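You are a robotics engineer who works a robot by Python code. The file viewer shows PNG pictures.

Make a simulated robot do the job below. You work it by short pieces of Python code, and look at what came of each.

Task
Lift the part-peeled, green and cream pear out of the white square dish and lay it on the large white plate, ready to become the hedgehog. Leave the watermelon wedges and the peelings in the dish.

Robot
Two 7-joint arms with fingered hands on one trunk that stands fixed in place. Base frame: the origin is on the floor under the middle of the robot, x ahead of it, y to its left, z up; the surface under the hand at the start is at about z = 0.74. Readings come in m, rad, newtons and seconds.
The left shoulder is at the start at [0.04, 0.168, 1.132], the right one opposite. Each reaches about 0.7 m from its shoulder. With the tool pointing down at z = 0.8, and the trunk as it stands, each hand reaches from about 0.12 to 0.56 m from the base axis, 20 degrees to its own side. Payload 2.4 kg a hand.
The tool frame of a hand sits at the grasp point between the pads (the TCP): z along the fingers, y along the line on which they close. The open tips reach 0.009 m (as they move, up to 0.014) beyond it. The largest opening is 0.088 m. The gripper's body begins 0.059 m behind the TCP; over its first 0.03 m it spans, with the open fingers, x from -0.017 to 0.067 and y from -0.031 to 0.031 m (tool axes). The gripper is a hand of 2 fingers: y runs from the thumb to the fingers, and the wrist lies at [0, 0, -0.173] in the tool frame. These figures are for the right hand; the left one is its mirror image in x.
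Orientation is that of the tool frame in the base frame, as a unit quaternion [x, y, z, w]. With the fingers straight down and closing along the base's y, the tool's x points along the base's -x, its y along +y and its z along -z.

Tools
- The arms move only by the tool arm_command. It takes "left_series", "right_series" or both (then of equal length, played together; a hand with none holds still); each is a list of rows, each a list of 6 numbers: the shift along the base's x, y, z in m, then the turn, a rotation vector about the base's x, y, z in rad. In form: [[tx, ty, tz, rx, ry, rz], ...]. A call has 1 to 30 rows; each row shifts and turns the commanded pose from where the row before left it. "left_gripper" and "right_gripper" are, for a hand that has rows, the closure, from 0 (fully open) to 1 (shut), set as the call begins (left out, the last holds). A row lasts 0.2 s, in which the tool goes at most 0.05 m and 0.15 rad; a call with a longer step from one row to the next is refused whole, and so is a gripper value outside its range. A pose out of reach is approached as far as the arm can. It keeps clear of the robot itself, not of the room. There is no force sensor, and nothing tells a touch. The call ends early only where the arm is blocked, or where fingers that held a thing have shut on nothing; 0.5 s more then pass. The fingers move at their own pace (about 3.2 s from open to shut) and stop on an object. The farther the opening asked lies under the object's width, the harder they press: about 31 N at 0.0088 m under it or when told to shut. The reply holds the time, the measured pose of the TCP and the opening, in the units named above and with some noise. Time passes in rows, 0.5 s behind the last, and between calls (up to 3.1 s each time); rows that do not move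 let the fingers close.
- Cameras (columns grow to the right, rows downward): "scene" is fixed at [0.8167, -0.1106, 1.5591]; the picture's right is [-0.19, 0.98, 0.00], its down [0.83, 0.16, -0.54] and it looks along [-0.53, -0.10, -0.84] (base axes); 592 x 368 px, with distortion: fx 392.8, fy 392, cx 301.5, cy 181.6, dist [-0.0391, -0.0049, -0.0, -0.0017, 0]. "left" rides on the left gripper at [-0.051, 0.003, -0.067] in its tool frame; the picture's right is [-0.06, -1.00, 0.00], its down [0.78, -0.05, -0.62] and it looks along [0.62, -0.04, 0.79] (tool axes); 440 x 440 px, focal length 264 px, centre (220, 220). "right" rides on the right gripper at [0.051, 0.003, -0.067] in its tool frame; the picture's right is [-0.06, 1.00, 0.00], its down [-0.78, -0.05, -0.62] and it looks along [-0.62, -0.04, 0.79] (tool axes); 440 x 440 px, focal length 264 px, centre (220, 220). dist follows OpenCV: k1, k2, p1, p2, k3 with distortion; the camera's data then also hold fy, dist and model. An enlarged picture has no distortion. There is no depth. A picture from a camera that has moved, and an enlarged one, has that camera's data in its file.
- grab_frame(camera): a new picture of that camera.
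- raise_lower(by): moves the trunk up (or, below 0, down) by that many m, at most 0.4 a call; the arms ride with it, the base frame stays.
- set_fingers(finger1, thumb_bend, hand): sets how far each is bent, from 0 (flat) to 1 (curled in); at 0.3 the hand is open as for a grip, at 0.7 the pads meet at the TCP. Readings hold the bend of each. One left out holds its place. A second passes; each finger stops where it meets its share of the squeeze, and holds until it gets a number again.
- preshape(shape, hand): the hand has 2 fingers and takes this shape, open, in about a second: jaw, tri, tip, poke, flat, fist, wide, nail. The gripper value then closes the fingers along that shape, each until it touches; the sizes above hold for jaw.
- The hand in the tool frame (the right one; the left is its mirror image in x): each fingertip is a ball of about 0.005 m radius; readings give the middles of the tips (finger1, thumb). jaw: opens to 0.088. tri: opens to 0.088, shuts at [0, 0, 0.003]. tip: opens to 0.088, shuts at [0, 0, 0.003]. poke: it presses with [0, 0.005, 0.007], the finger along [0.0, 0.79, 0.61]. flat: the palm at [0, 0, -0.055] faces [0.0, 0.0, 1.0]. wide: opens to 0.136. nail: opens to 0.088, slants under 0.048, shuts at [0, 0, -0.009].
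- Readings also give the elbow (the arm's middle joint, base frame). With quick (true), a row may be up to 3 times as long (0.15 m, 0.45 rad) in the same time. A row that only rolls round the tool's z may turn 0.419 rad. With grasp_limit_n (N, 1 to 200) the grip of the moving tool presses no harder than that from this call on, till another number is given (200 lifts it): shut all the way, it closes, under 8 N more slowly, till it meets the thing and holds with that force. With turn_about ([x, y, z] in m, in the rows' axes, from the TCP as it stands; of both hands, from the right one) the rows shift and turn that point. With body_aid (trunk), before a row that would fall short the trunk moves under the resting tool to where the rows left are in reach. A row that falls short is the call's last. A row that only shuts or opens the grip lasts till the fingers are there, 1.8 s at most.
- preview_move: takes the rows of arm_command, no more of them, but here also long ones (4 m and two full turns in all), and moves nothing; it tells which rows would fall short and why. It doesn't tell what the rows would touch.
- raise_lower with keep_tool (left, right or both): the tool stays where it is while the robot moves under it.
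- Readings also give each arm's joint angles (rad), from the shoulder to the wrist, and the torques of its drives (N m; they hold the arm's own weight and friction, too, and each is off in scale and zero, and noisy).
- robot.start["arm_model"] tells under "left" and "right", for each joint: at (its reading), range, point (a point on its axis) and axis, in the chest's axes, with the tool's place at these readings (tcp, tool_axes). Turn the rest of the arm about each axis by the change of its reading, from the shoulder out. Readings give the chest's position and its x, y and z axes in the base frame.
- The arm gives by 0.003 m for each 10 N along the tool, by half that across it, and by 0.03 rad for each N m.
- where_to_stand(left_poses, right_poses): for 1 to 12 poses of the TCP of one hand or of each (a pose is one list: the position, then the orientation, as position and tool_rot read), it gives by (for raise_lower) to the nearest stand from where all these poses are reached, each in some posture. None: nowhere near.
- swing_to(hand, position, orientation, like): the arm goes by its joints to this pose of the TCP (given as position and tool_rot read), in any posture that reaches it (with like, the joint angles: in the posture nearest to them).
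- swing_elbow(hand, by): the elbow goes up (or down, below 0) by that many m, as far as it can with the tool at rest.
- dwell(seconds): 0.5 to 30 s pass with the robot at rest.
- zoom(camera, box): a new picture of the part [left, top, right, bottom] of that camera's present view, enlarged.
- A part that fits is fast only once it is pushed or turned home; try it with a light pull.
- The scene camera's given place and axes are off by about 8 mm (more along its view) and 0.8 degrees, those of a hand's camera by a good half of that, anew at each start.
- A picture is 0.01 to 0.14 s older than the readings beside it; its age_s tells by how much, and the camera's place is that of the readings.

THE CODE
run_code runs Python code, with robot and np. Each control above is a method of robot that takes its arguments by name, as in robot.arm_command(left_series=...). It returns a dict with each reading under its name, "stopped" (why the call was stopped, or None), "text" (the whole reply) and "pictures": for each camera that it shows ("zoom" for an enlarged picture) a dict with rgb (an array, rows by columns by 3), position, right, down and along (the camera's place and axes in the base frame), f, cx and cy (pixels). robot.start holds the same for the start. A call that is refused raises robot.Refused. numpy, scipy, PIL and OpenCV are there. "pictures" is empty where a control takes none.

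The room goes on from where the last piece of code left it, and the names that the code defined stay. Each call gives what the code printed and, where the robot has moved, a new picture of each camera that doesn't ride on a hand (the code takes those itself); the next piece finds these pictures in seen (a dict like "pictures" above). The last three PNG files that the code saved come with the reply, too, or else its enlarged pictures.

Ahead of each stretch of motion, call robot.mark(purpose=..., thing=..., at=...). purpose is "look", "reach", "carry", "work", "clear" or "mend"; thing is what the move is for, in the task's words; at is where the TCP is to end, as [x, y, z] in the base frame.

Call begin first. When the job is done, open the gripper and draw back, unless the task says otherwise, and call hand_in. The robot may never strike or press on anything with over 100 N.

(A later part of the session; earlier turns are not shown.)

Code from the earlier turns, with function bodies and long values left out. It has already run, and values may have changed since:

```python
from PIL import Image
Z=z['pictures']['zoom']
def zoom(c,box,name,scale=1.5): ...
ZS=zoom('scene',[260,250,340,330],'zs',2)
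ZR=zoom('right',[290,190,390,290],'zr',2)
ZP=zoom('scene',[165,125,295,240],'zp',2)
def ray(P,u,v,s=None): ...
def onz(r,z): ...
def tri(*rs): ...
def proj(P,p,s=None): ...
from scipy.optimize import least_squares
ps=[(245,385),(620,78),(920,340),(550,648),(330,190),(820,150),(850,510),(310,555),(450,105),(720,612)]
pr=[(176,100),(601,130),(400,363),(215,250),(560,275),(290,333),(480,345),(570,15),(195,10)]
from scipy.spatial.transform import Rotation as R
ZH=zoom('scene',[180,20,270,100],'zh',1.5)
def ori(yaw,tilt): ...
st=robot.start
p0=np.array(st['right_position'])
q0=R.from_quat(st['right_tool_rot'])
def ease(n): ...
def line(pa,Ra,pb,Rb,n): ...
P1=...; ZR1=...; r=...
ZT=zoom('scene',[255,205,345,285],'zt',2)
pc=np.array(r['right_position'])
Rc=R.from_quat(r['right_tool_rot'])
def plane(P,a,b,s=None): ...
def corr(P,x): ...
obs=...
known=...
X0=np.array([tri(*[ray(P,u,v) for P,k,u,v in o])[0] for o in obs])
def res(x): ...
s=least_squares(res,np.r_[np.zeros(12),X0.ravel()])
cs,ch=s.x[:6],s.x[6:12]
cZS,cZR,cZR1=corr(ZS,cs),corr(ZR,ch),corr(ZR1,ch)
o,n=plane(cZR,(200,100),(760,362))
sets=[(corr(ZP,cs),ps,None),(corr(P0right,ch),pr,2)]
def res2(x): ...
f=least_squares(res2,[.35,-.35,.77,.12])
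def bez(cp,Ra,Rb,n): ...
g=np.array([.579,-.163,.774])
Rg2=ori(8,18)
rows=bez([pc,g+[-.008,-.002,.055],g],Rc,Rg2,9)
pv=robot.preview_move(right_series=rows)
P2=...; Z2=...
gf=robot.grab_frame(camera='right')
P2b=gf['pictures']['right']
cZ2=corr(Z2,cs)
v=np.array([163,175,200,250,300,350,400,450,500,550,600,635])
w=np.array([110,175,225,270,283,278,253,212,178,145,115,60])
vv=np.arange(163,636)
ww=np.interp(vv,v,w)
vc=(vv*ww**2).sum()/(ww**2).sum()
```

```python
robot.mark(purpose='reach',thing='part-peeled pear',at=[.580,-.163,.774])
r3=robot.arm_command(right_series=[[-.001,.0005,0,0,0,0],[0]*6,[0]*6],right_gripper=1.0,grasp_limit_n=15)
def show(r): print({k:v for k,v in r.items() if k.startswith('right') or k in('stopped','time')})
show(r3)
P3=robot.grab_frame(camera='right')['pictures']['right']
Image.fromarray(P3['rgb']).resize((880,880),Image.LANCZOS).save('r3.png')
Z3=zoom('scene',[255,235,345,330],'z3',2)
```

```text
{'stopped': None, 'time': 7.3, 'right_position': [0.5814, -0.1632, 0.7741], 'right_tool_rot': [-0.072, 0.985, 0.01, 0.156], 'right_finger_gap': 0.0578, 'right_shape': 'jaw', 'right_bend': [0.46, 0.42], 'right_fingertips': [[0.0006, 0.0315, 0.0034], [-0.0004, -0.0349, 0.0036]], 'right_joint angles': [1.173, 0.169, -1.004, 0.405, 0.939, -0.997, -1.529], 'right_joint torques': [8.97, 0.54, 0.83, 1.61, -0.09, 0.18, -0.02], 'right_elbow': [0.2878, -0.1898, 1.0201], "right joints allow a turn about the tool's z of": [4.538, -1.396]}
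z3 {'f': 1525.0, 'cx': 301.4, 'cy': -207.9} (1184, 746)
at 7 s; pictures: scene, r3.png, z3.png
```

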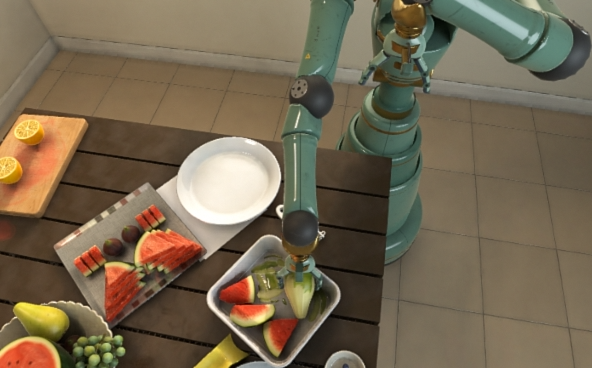

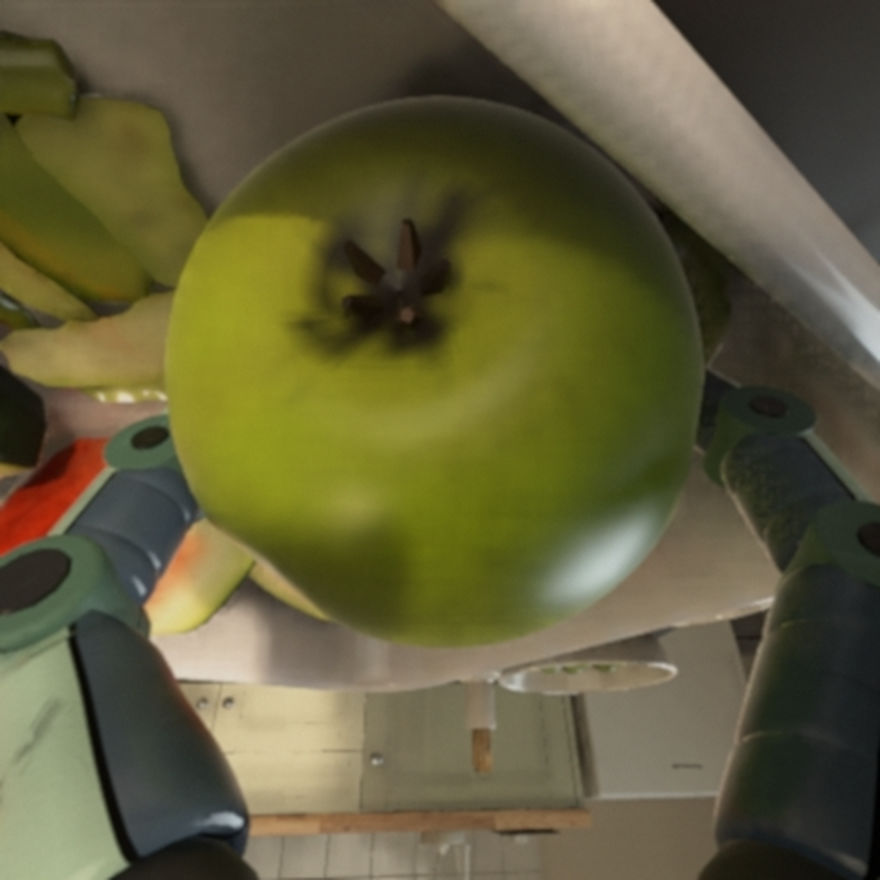

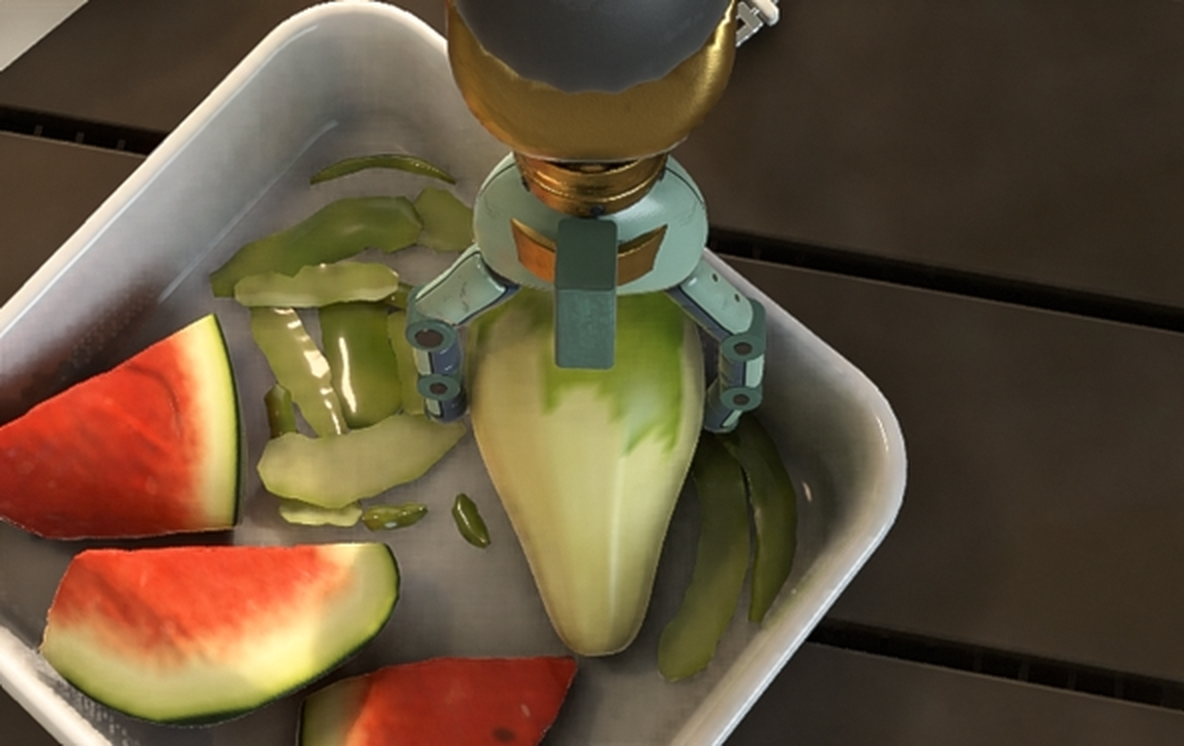

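```python
robot.mark(purpose='carry',thing='part-peeled pear',at=[.335,-.382,.776])
rows=[[0,0,float(k*.09),0,0,0] for k in np.diff(ease(7))]
r4=robot.arm_command(right_series=rows);show(r4)
P4=robot.grab_frame(camera='right')['pictures']['right']
Image.fromarray(P4['rgb']).resize((880,880),Image.LANCZOS).save('r4.png')
Z4=zoom('scene',[245,215,355,330],'z4',2)
```

```text
{'stopped': None, 'time': 9.2, 'right_position': [0.5791, -0.1634, 0.8639], 'right_tool_rot': [-0.072, 0.985, 0.01, 0.156], 'right_finger_gap': 0.0469, 'right_shape': 'jaw', 'right_bend': [0.49, 0.49], 'right_fingertips': [[0.0001, 0.0281, 0.0039], [0.0, -0.0306, 0.0032]], 'right_joint angles': [1.213, 0.374, -0.986, 0.901, 0.916, -1.309, -1.316], 'right_joint torques': [9.9, 0.28, 1.71, 2.6, -0.09, 0.13, 0.03], 'right_elbow': [0.2829, -0.2438, 1.0366], "right joints allow a turn about the tool's z of": [4.887, -1.745]}
z4 {'f': 1260.3, 'cx': 300.3, 'cy': -107.4} (1184, 746)
at 9 s; pictures: scene, r4.png, z4.png
```

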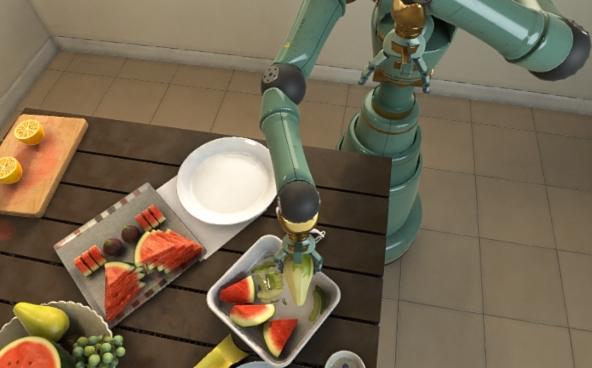

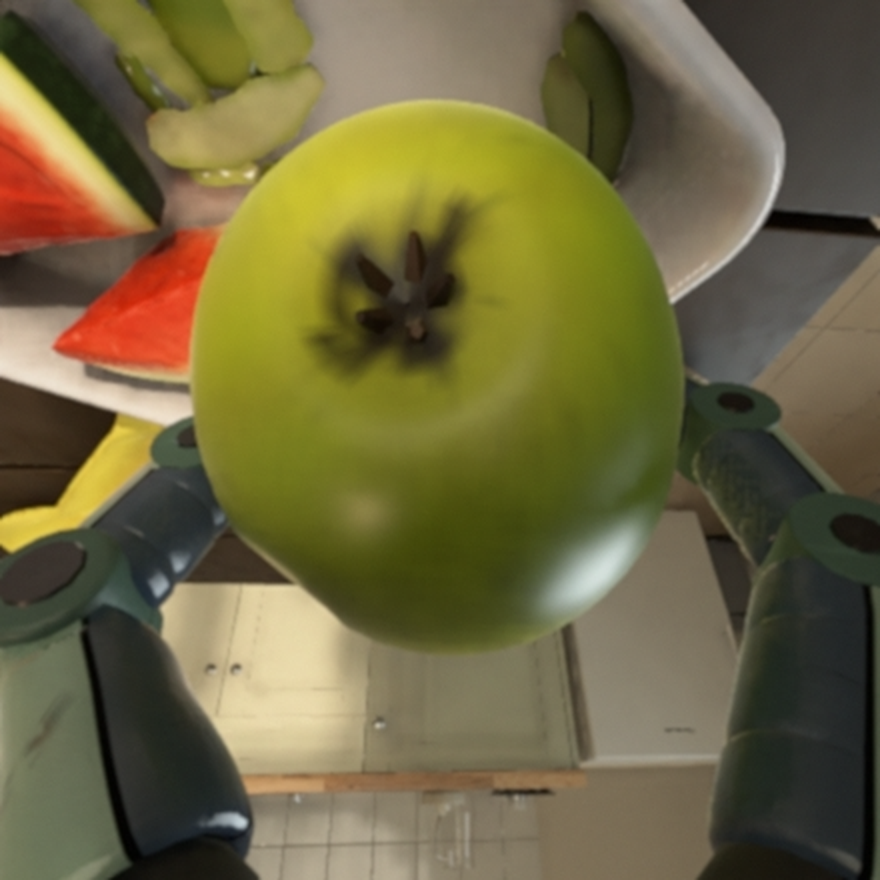

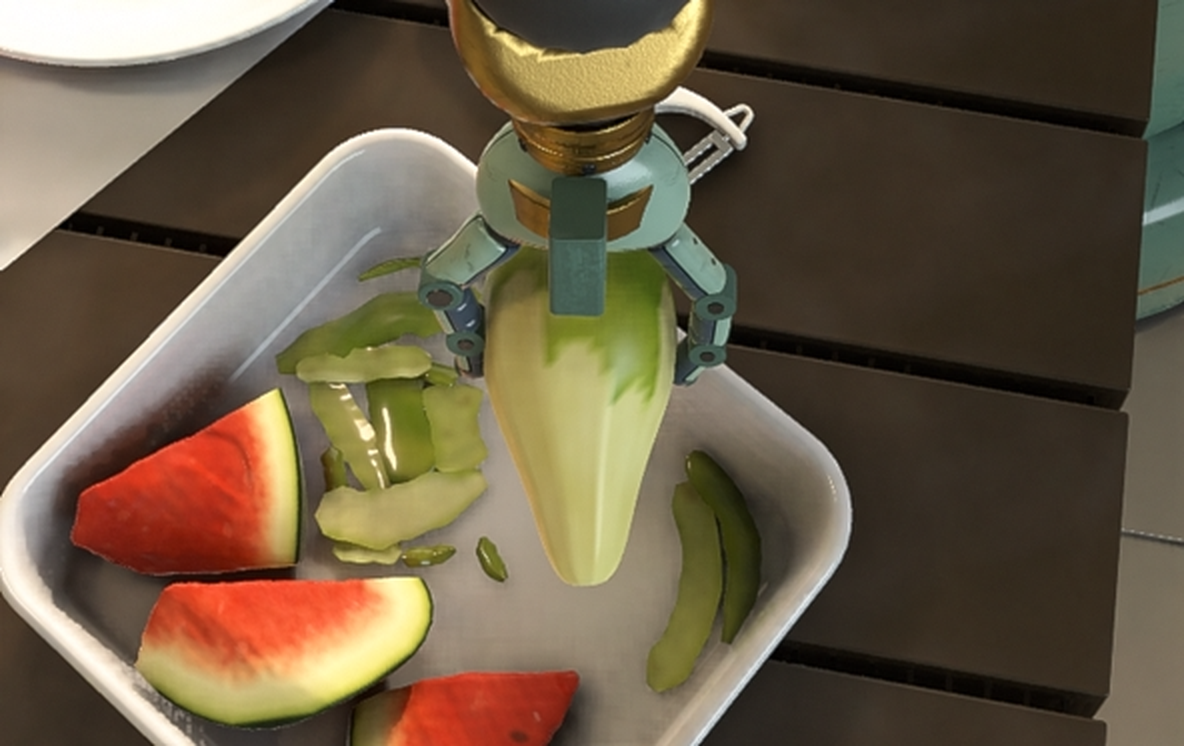

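```python
p4=np.array(r4['right_position']);R4=R.from_quat(r4['right_tool_rot'])
tgt=np.array([.335,-.383,.778]);Rt=ori(-8,18)
rows=bez([p4,p4*.5+tgt*.5+[0,0,.055],tgt+[0,0,.11],tgt+[0,0,.06],tgt],R4,Rt,20)
print(np.round(p4+np.cumsum(np.array(rows)[:,:3],0),3), np.linalg.norm(np.array(rows)[:,:3],axis=1).max())
pv=robot.preview_move(right_series=rows);print(pv['text'])
if 'every row' in pv['text']:
    robot.mark(purpose='carry',thing='part-peeled pear',at=list(map(float,tgt)))
    r5=robot.arm_command(right_series=rows,grasp_limit_n=10);show(r5)
    P5=robot.grab_frame(camera='right')['pictures']['right']
    Image.fromarray(P5['rgb']).resize((880,880),Image.LANCZOS).save('r5.png')
    Z5=zoom('scene',[165,125,295,240],'z5',2)
```

```text
[[ 0.576 -0.166  0.864]
 [ 0.567 -0.174  0.865]
 [ 0.553 -0.187  0.866]
 [ 0.533 -0.205  0.868]
 [ 0.509 -0.226  0.87 ]
 [ 0.482 -0.25   0.872]
 [ 0.454 -0.276  0.873]
 [ 0.427 -0.3    0.872]
 [ 0.402 -0.323  0.869]
 [ 0.381 -0.342  0.864]
 [ 0.364 -0.357  0.857]
 [ 0.352 -0.368  0.847]
 [ 0.344 -0.375  0.835]
 [ 0.339 -0.38   0.823]
 [ 0.336 -0.382  0.811]
 [ 0.335 -0.383  0.8  ]
 [ 0.335 -0.383  0.791]
 [ 0.335 -0.383  0.784]
 [ 0.335 -0.383  0.779]
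 [ 0.335 -0.383  0.778]] 0.037557663288495344
every row is in reach
right fingertips at the last pose, as now bent (base frame): [[0.34, -0.356, 0.776], [0.331, -0.414, 0.776]]
{'stopped': None, 'time': 13.6, 'right_position': [0.335, -0.3846, 0.78], 'right_tool_rot': [0.07, 0.985, -0.009, 0.156], 'right_finger_gap': 0.0485, 'right_shape': 'jaw', 'right_bend': [0.49, 0.47], 'right_fingertips': [[0.0001, 0.0281, 0.0039], [-0.0003, -0.0324, 0.0026]], 'right_joint angles': [0.396, 1.431, -0.913, 1.798, 1.042, -0.771, -0.892], 'right_joint torques': [3.33, 9.8, 2.23, 0.5, -0.2, 0.26, -0.02], 'right_elbow': [0.0754, -0.4314, 1.0832], "right joints allow a turn about the tool's z of": [6.283, -2.094]}
z5 {'f': 1266.8, 'cx': 527.3, 'cy': 183.6} (1184, 746)
at 14 s; pictures: scene, r5.png, z5.png
```

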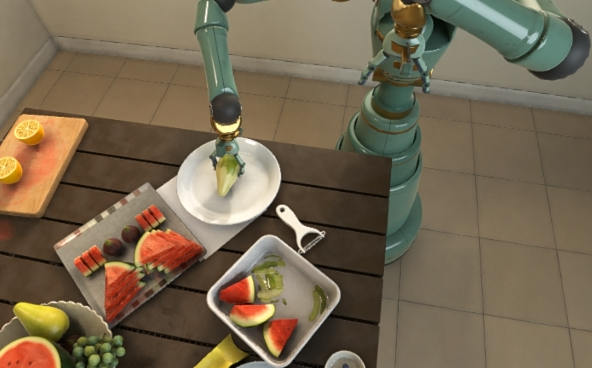

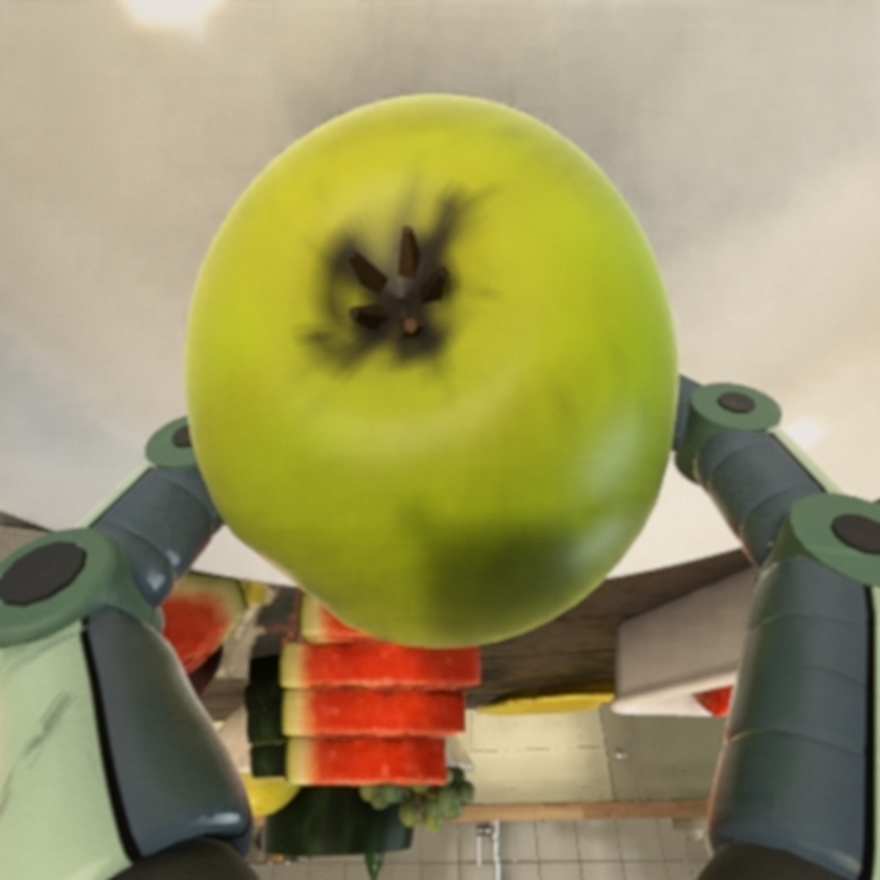

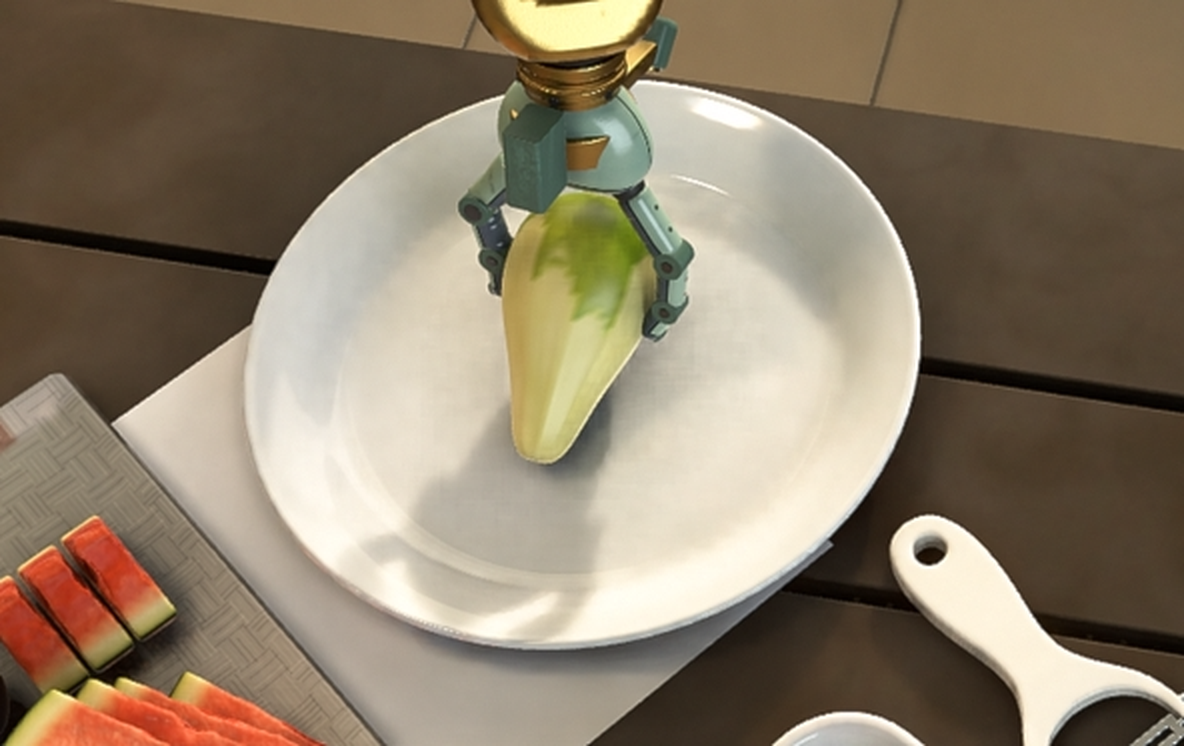

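```python
robot.mark(purpose='carry',thing='part-peeled pear',at=[.335,-.384,.773])
r6=robot.arm_command(right_series=[[0,0,-.0025,0,0,0],[0,0,-.0025,0,0,0],[0,0,-.0015,0,0,0]]);show(r6)
P6=robot.grab_frame(camera='right')['pictures']['right']
Image.fromarray(P6['rgb']).resize((880,880),Image.LANCZOS).save('r6.png')
Z6=zoom('scene',[165,125,295,240],'z6',2)
```

```text
{'stopped': None, 'time': 14.5, 'right_position': [0.3355, -0.3839, 0.7734], 'right_tool_rot': [0.069, 0.985, -0.01, 0.157], 'right_finger_gap': 0.0484, 'right_shape': 'jaw', 'right_bend': [0.49, 0.47], 'right_fingertips': [[0.0001, 0.0281, 0.0039], [-0.0003, -0.0324, 0.0026]], 'right_joint angles': [0.391, 1.414, -0.918, 1.782, 1.026, -0.761, -0.89], 'right_joint torques': [2.32, 9.3, 1.77, 0.78, -0.01, 0.06, 0.03], 'right_elbow': [0.0776, -0.4314, 1.0762], "right joints allow a turn about the tool's z of": [6.283, -2.094]}
z6 {'f': 1266.8, 'cx': 527.3, 'cy': 183.6} (1184, 746)
at 14 s; pictures: scene, r6.png, z6.png
```

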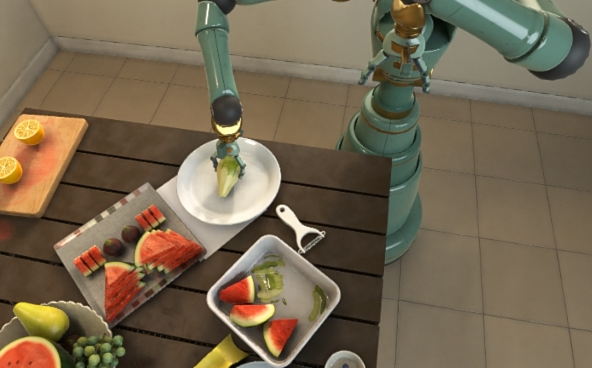

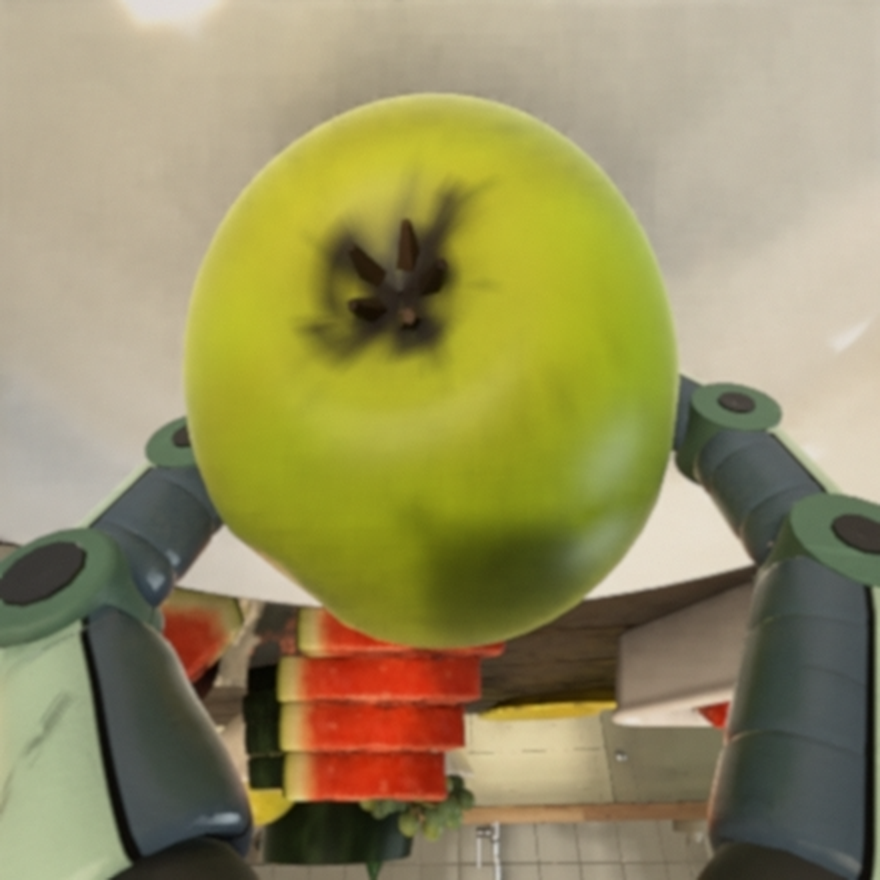

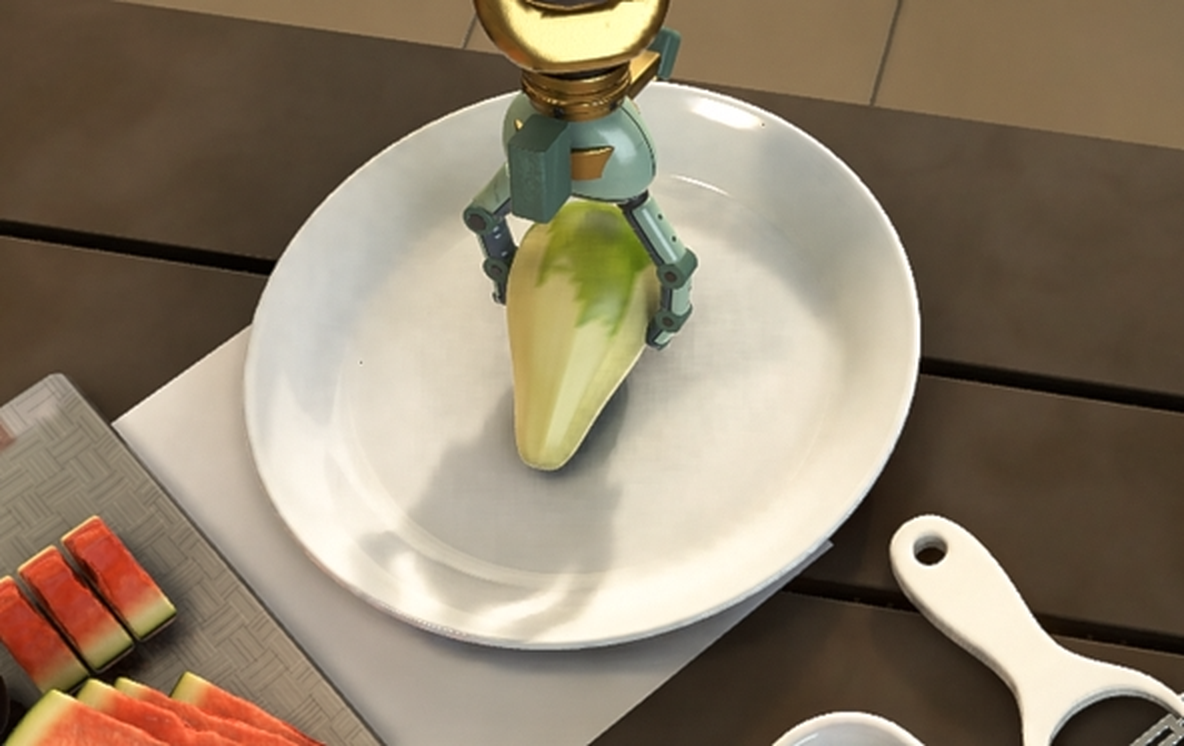

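```python
p6=np.array(r6['right_position']);up=p6+np.array([-.015,0,.16])
rows=line(p6,Rt,up,Rt,9)
pv=robot.preview_move(right_series=rows);print(pv['text'])
robot.mark(purpose='clear',thing='part-peeled pear',at=list(map(float,up)))
r7=robot.arm_command(right_series=[[0]*6],right_gripper=0.0);show(r7)
if r7['right_finger_gap']>.078 and 'every row' in pv['text']:
    r8=robot.arm_command(right_series=rows);show(r8)
P8=robot.grab_frame(camera='right')['pictures']['right']
Image.fromarray(P8['rgb']).resize((880,880),Image.LANCZOS).save('r8.png')
Z8=zoom('scene',[165,125,295,240],'z8',2)
Z9=zoom('scene',[195,225,355,368],'z9',1.5)
```

```text
every row is in reach
right fingertips at the last pose, as now bent (base frame): [[0.325, -0.356, 0.929], [0.316, -0.415, 0.93]]
{'stopped': None, 'time': 15.6, 'right_position': [0.3353, -0.3849, 0.7725], 'right_tool_rot': [0.07, 0.985, -0.009, 0.156], 'right_finger_gap': 0.0877, 'right_shape': 'jaw', 'right_bend': [0.29, 0.31], 'right_fingertips': [[0.0005, 0.0499, 0.0032], [-0.0005, -0.0498, 0.0036]], 'right_joint angles': [0.391, 1.408, -0.918, 1.777, 1.026, -0.764, -0.892], 'right_joint torques': [3.19, 10.01, 2.03, 0.94, -0.02, 0.06, 0.01], 'right_elbow': [0.0739, -0.4305, 1.0738], "right joints allow a turn about the tool's z of": [6.283, -2.094]}
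{'stopped': None, 'time': 17.8, 'right_position': [0.3208, -0.3843, 0.9337], 'right_tool_rot': [0.069, 0.985, -0.01, 0.156], 'right_finger_gap': 0.0876, 'right_shape': 'jaw', 'right_bend': [0.29, 0.3], 'right_fingertips': [[0.0005, 0.0499, 0.0032], [-0.0005, -0.0498, 0.0036]], 'right_joint angles': [0.602, 1.812, -0.808, 2.101, 1.431, -0.96, -0.972], 'right_joint torques': [2.27, 8.64, 2.36, -0.54, -0.07, -0.01, -0.04], 'right_elbow': [0.0362, -0.4353, 1.1812], "right joints allow a turn about the tool's z of": [3.84, -1.92]}
z8 {'f': 1266.8, 'cx': 527.3, 'cy': 183.6} (1184, 746)
z9 {'f': 1008.2, 'cx': 364.3, 'cy': -111.8} (888, 559)
at 18 s; pictures: scene, r8.png, z8.png, z9.png
```

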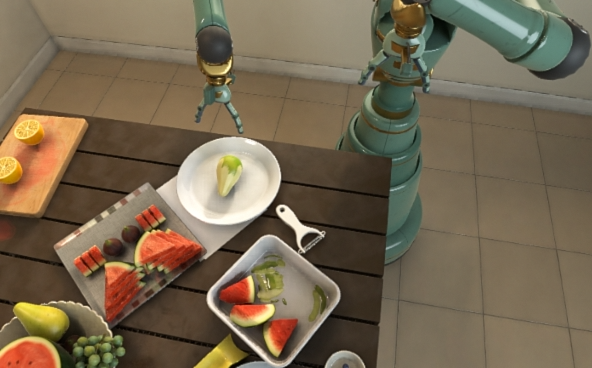

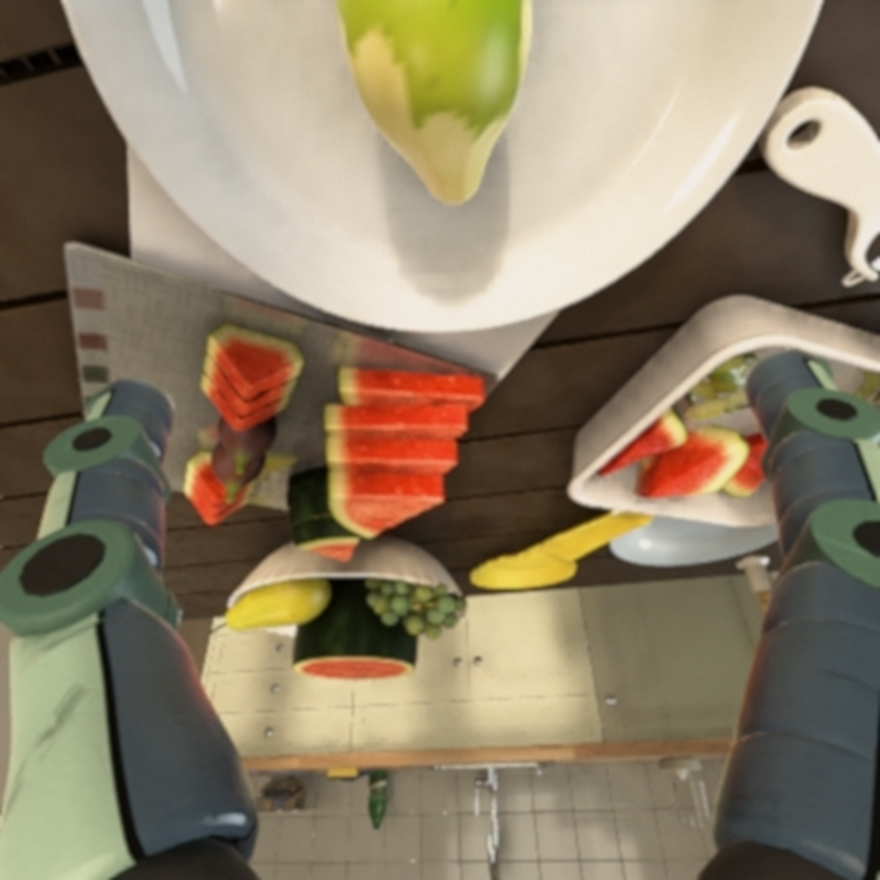

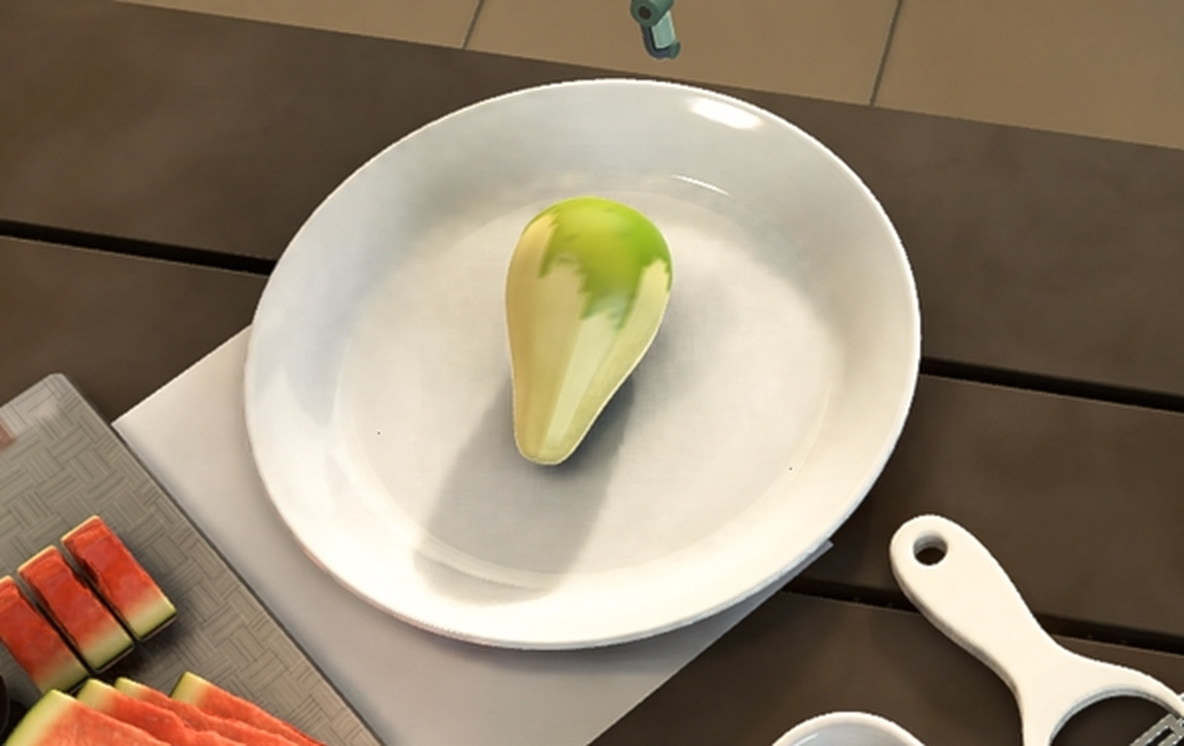

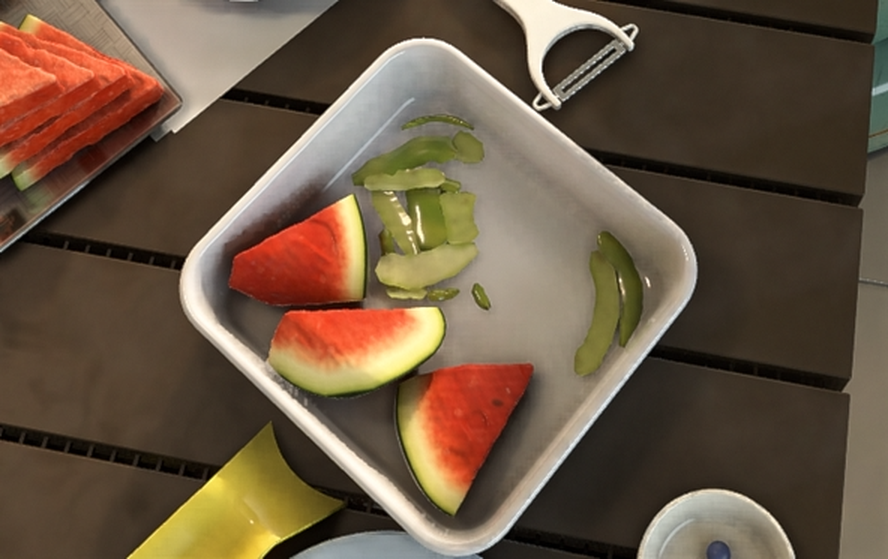

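Request:
hand_in()

```text
Handed in.
```

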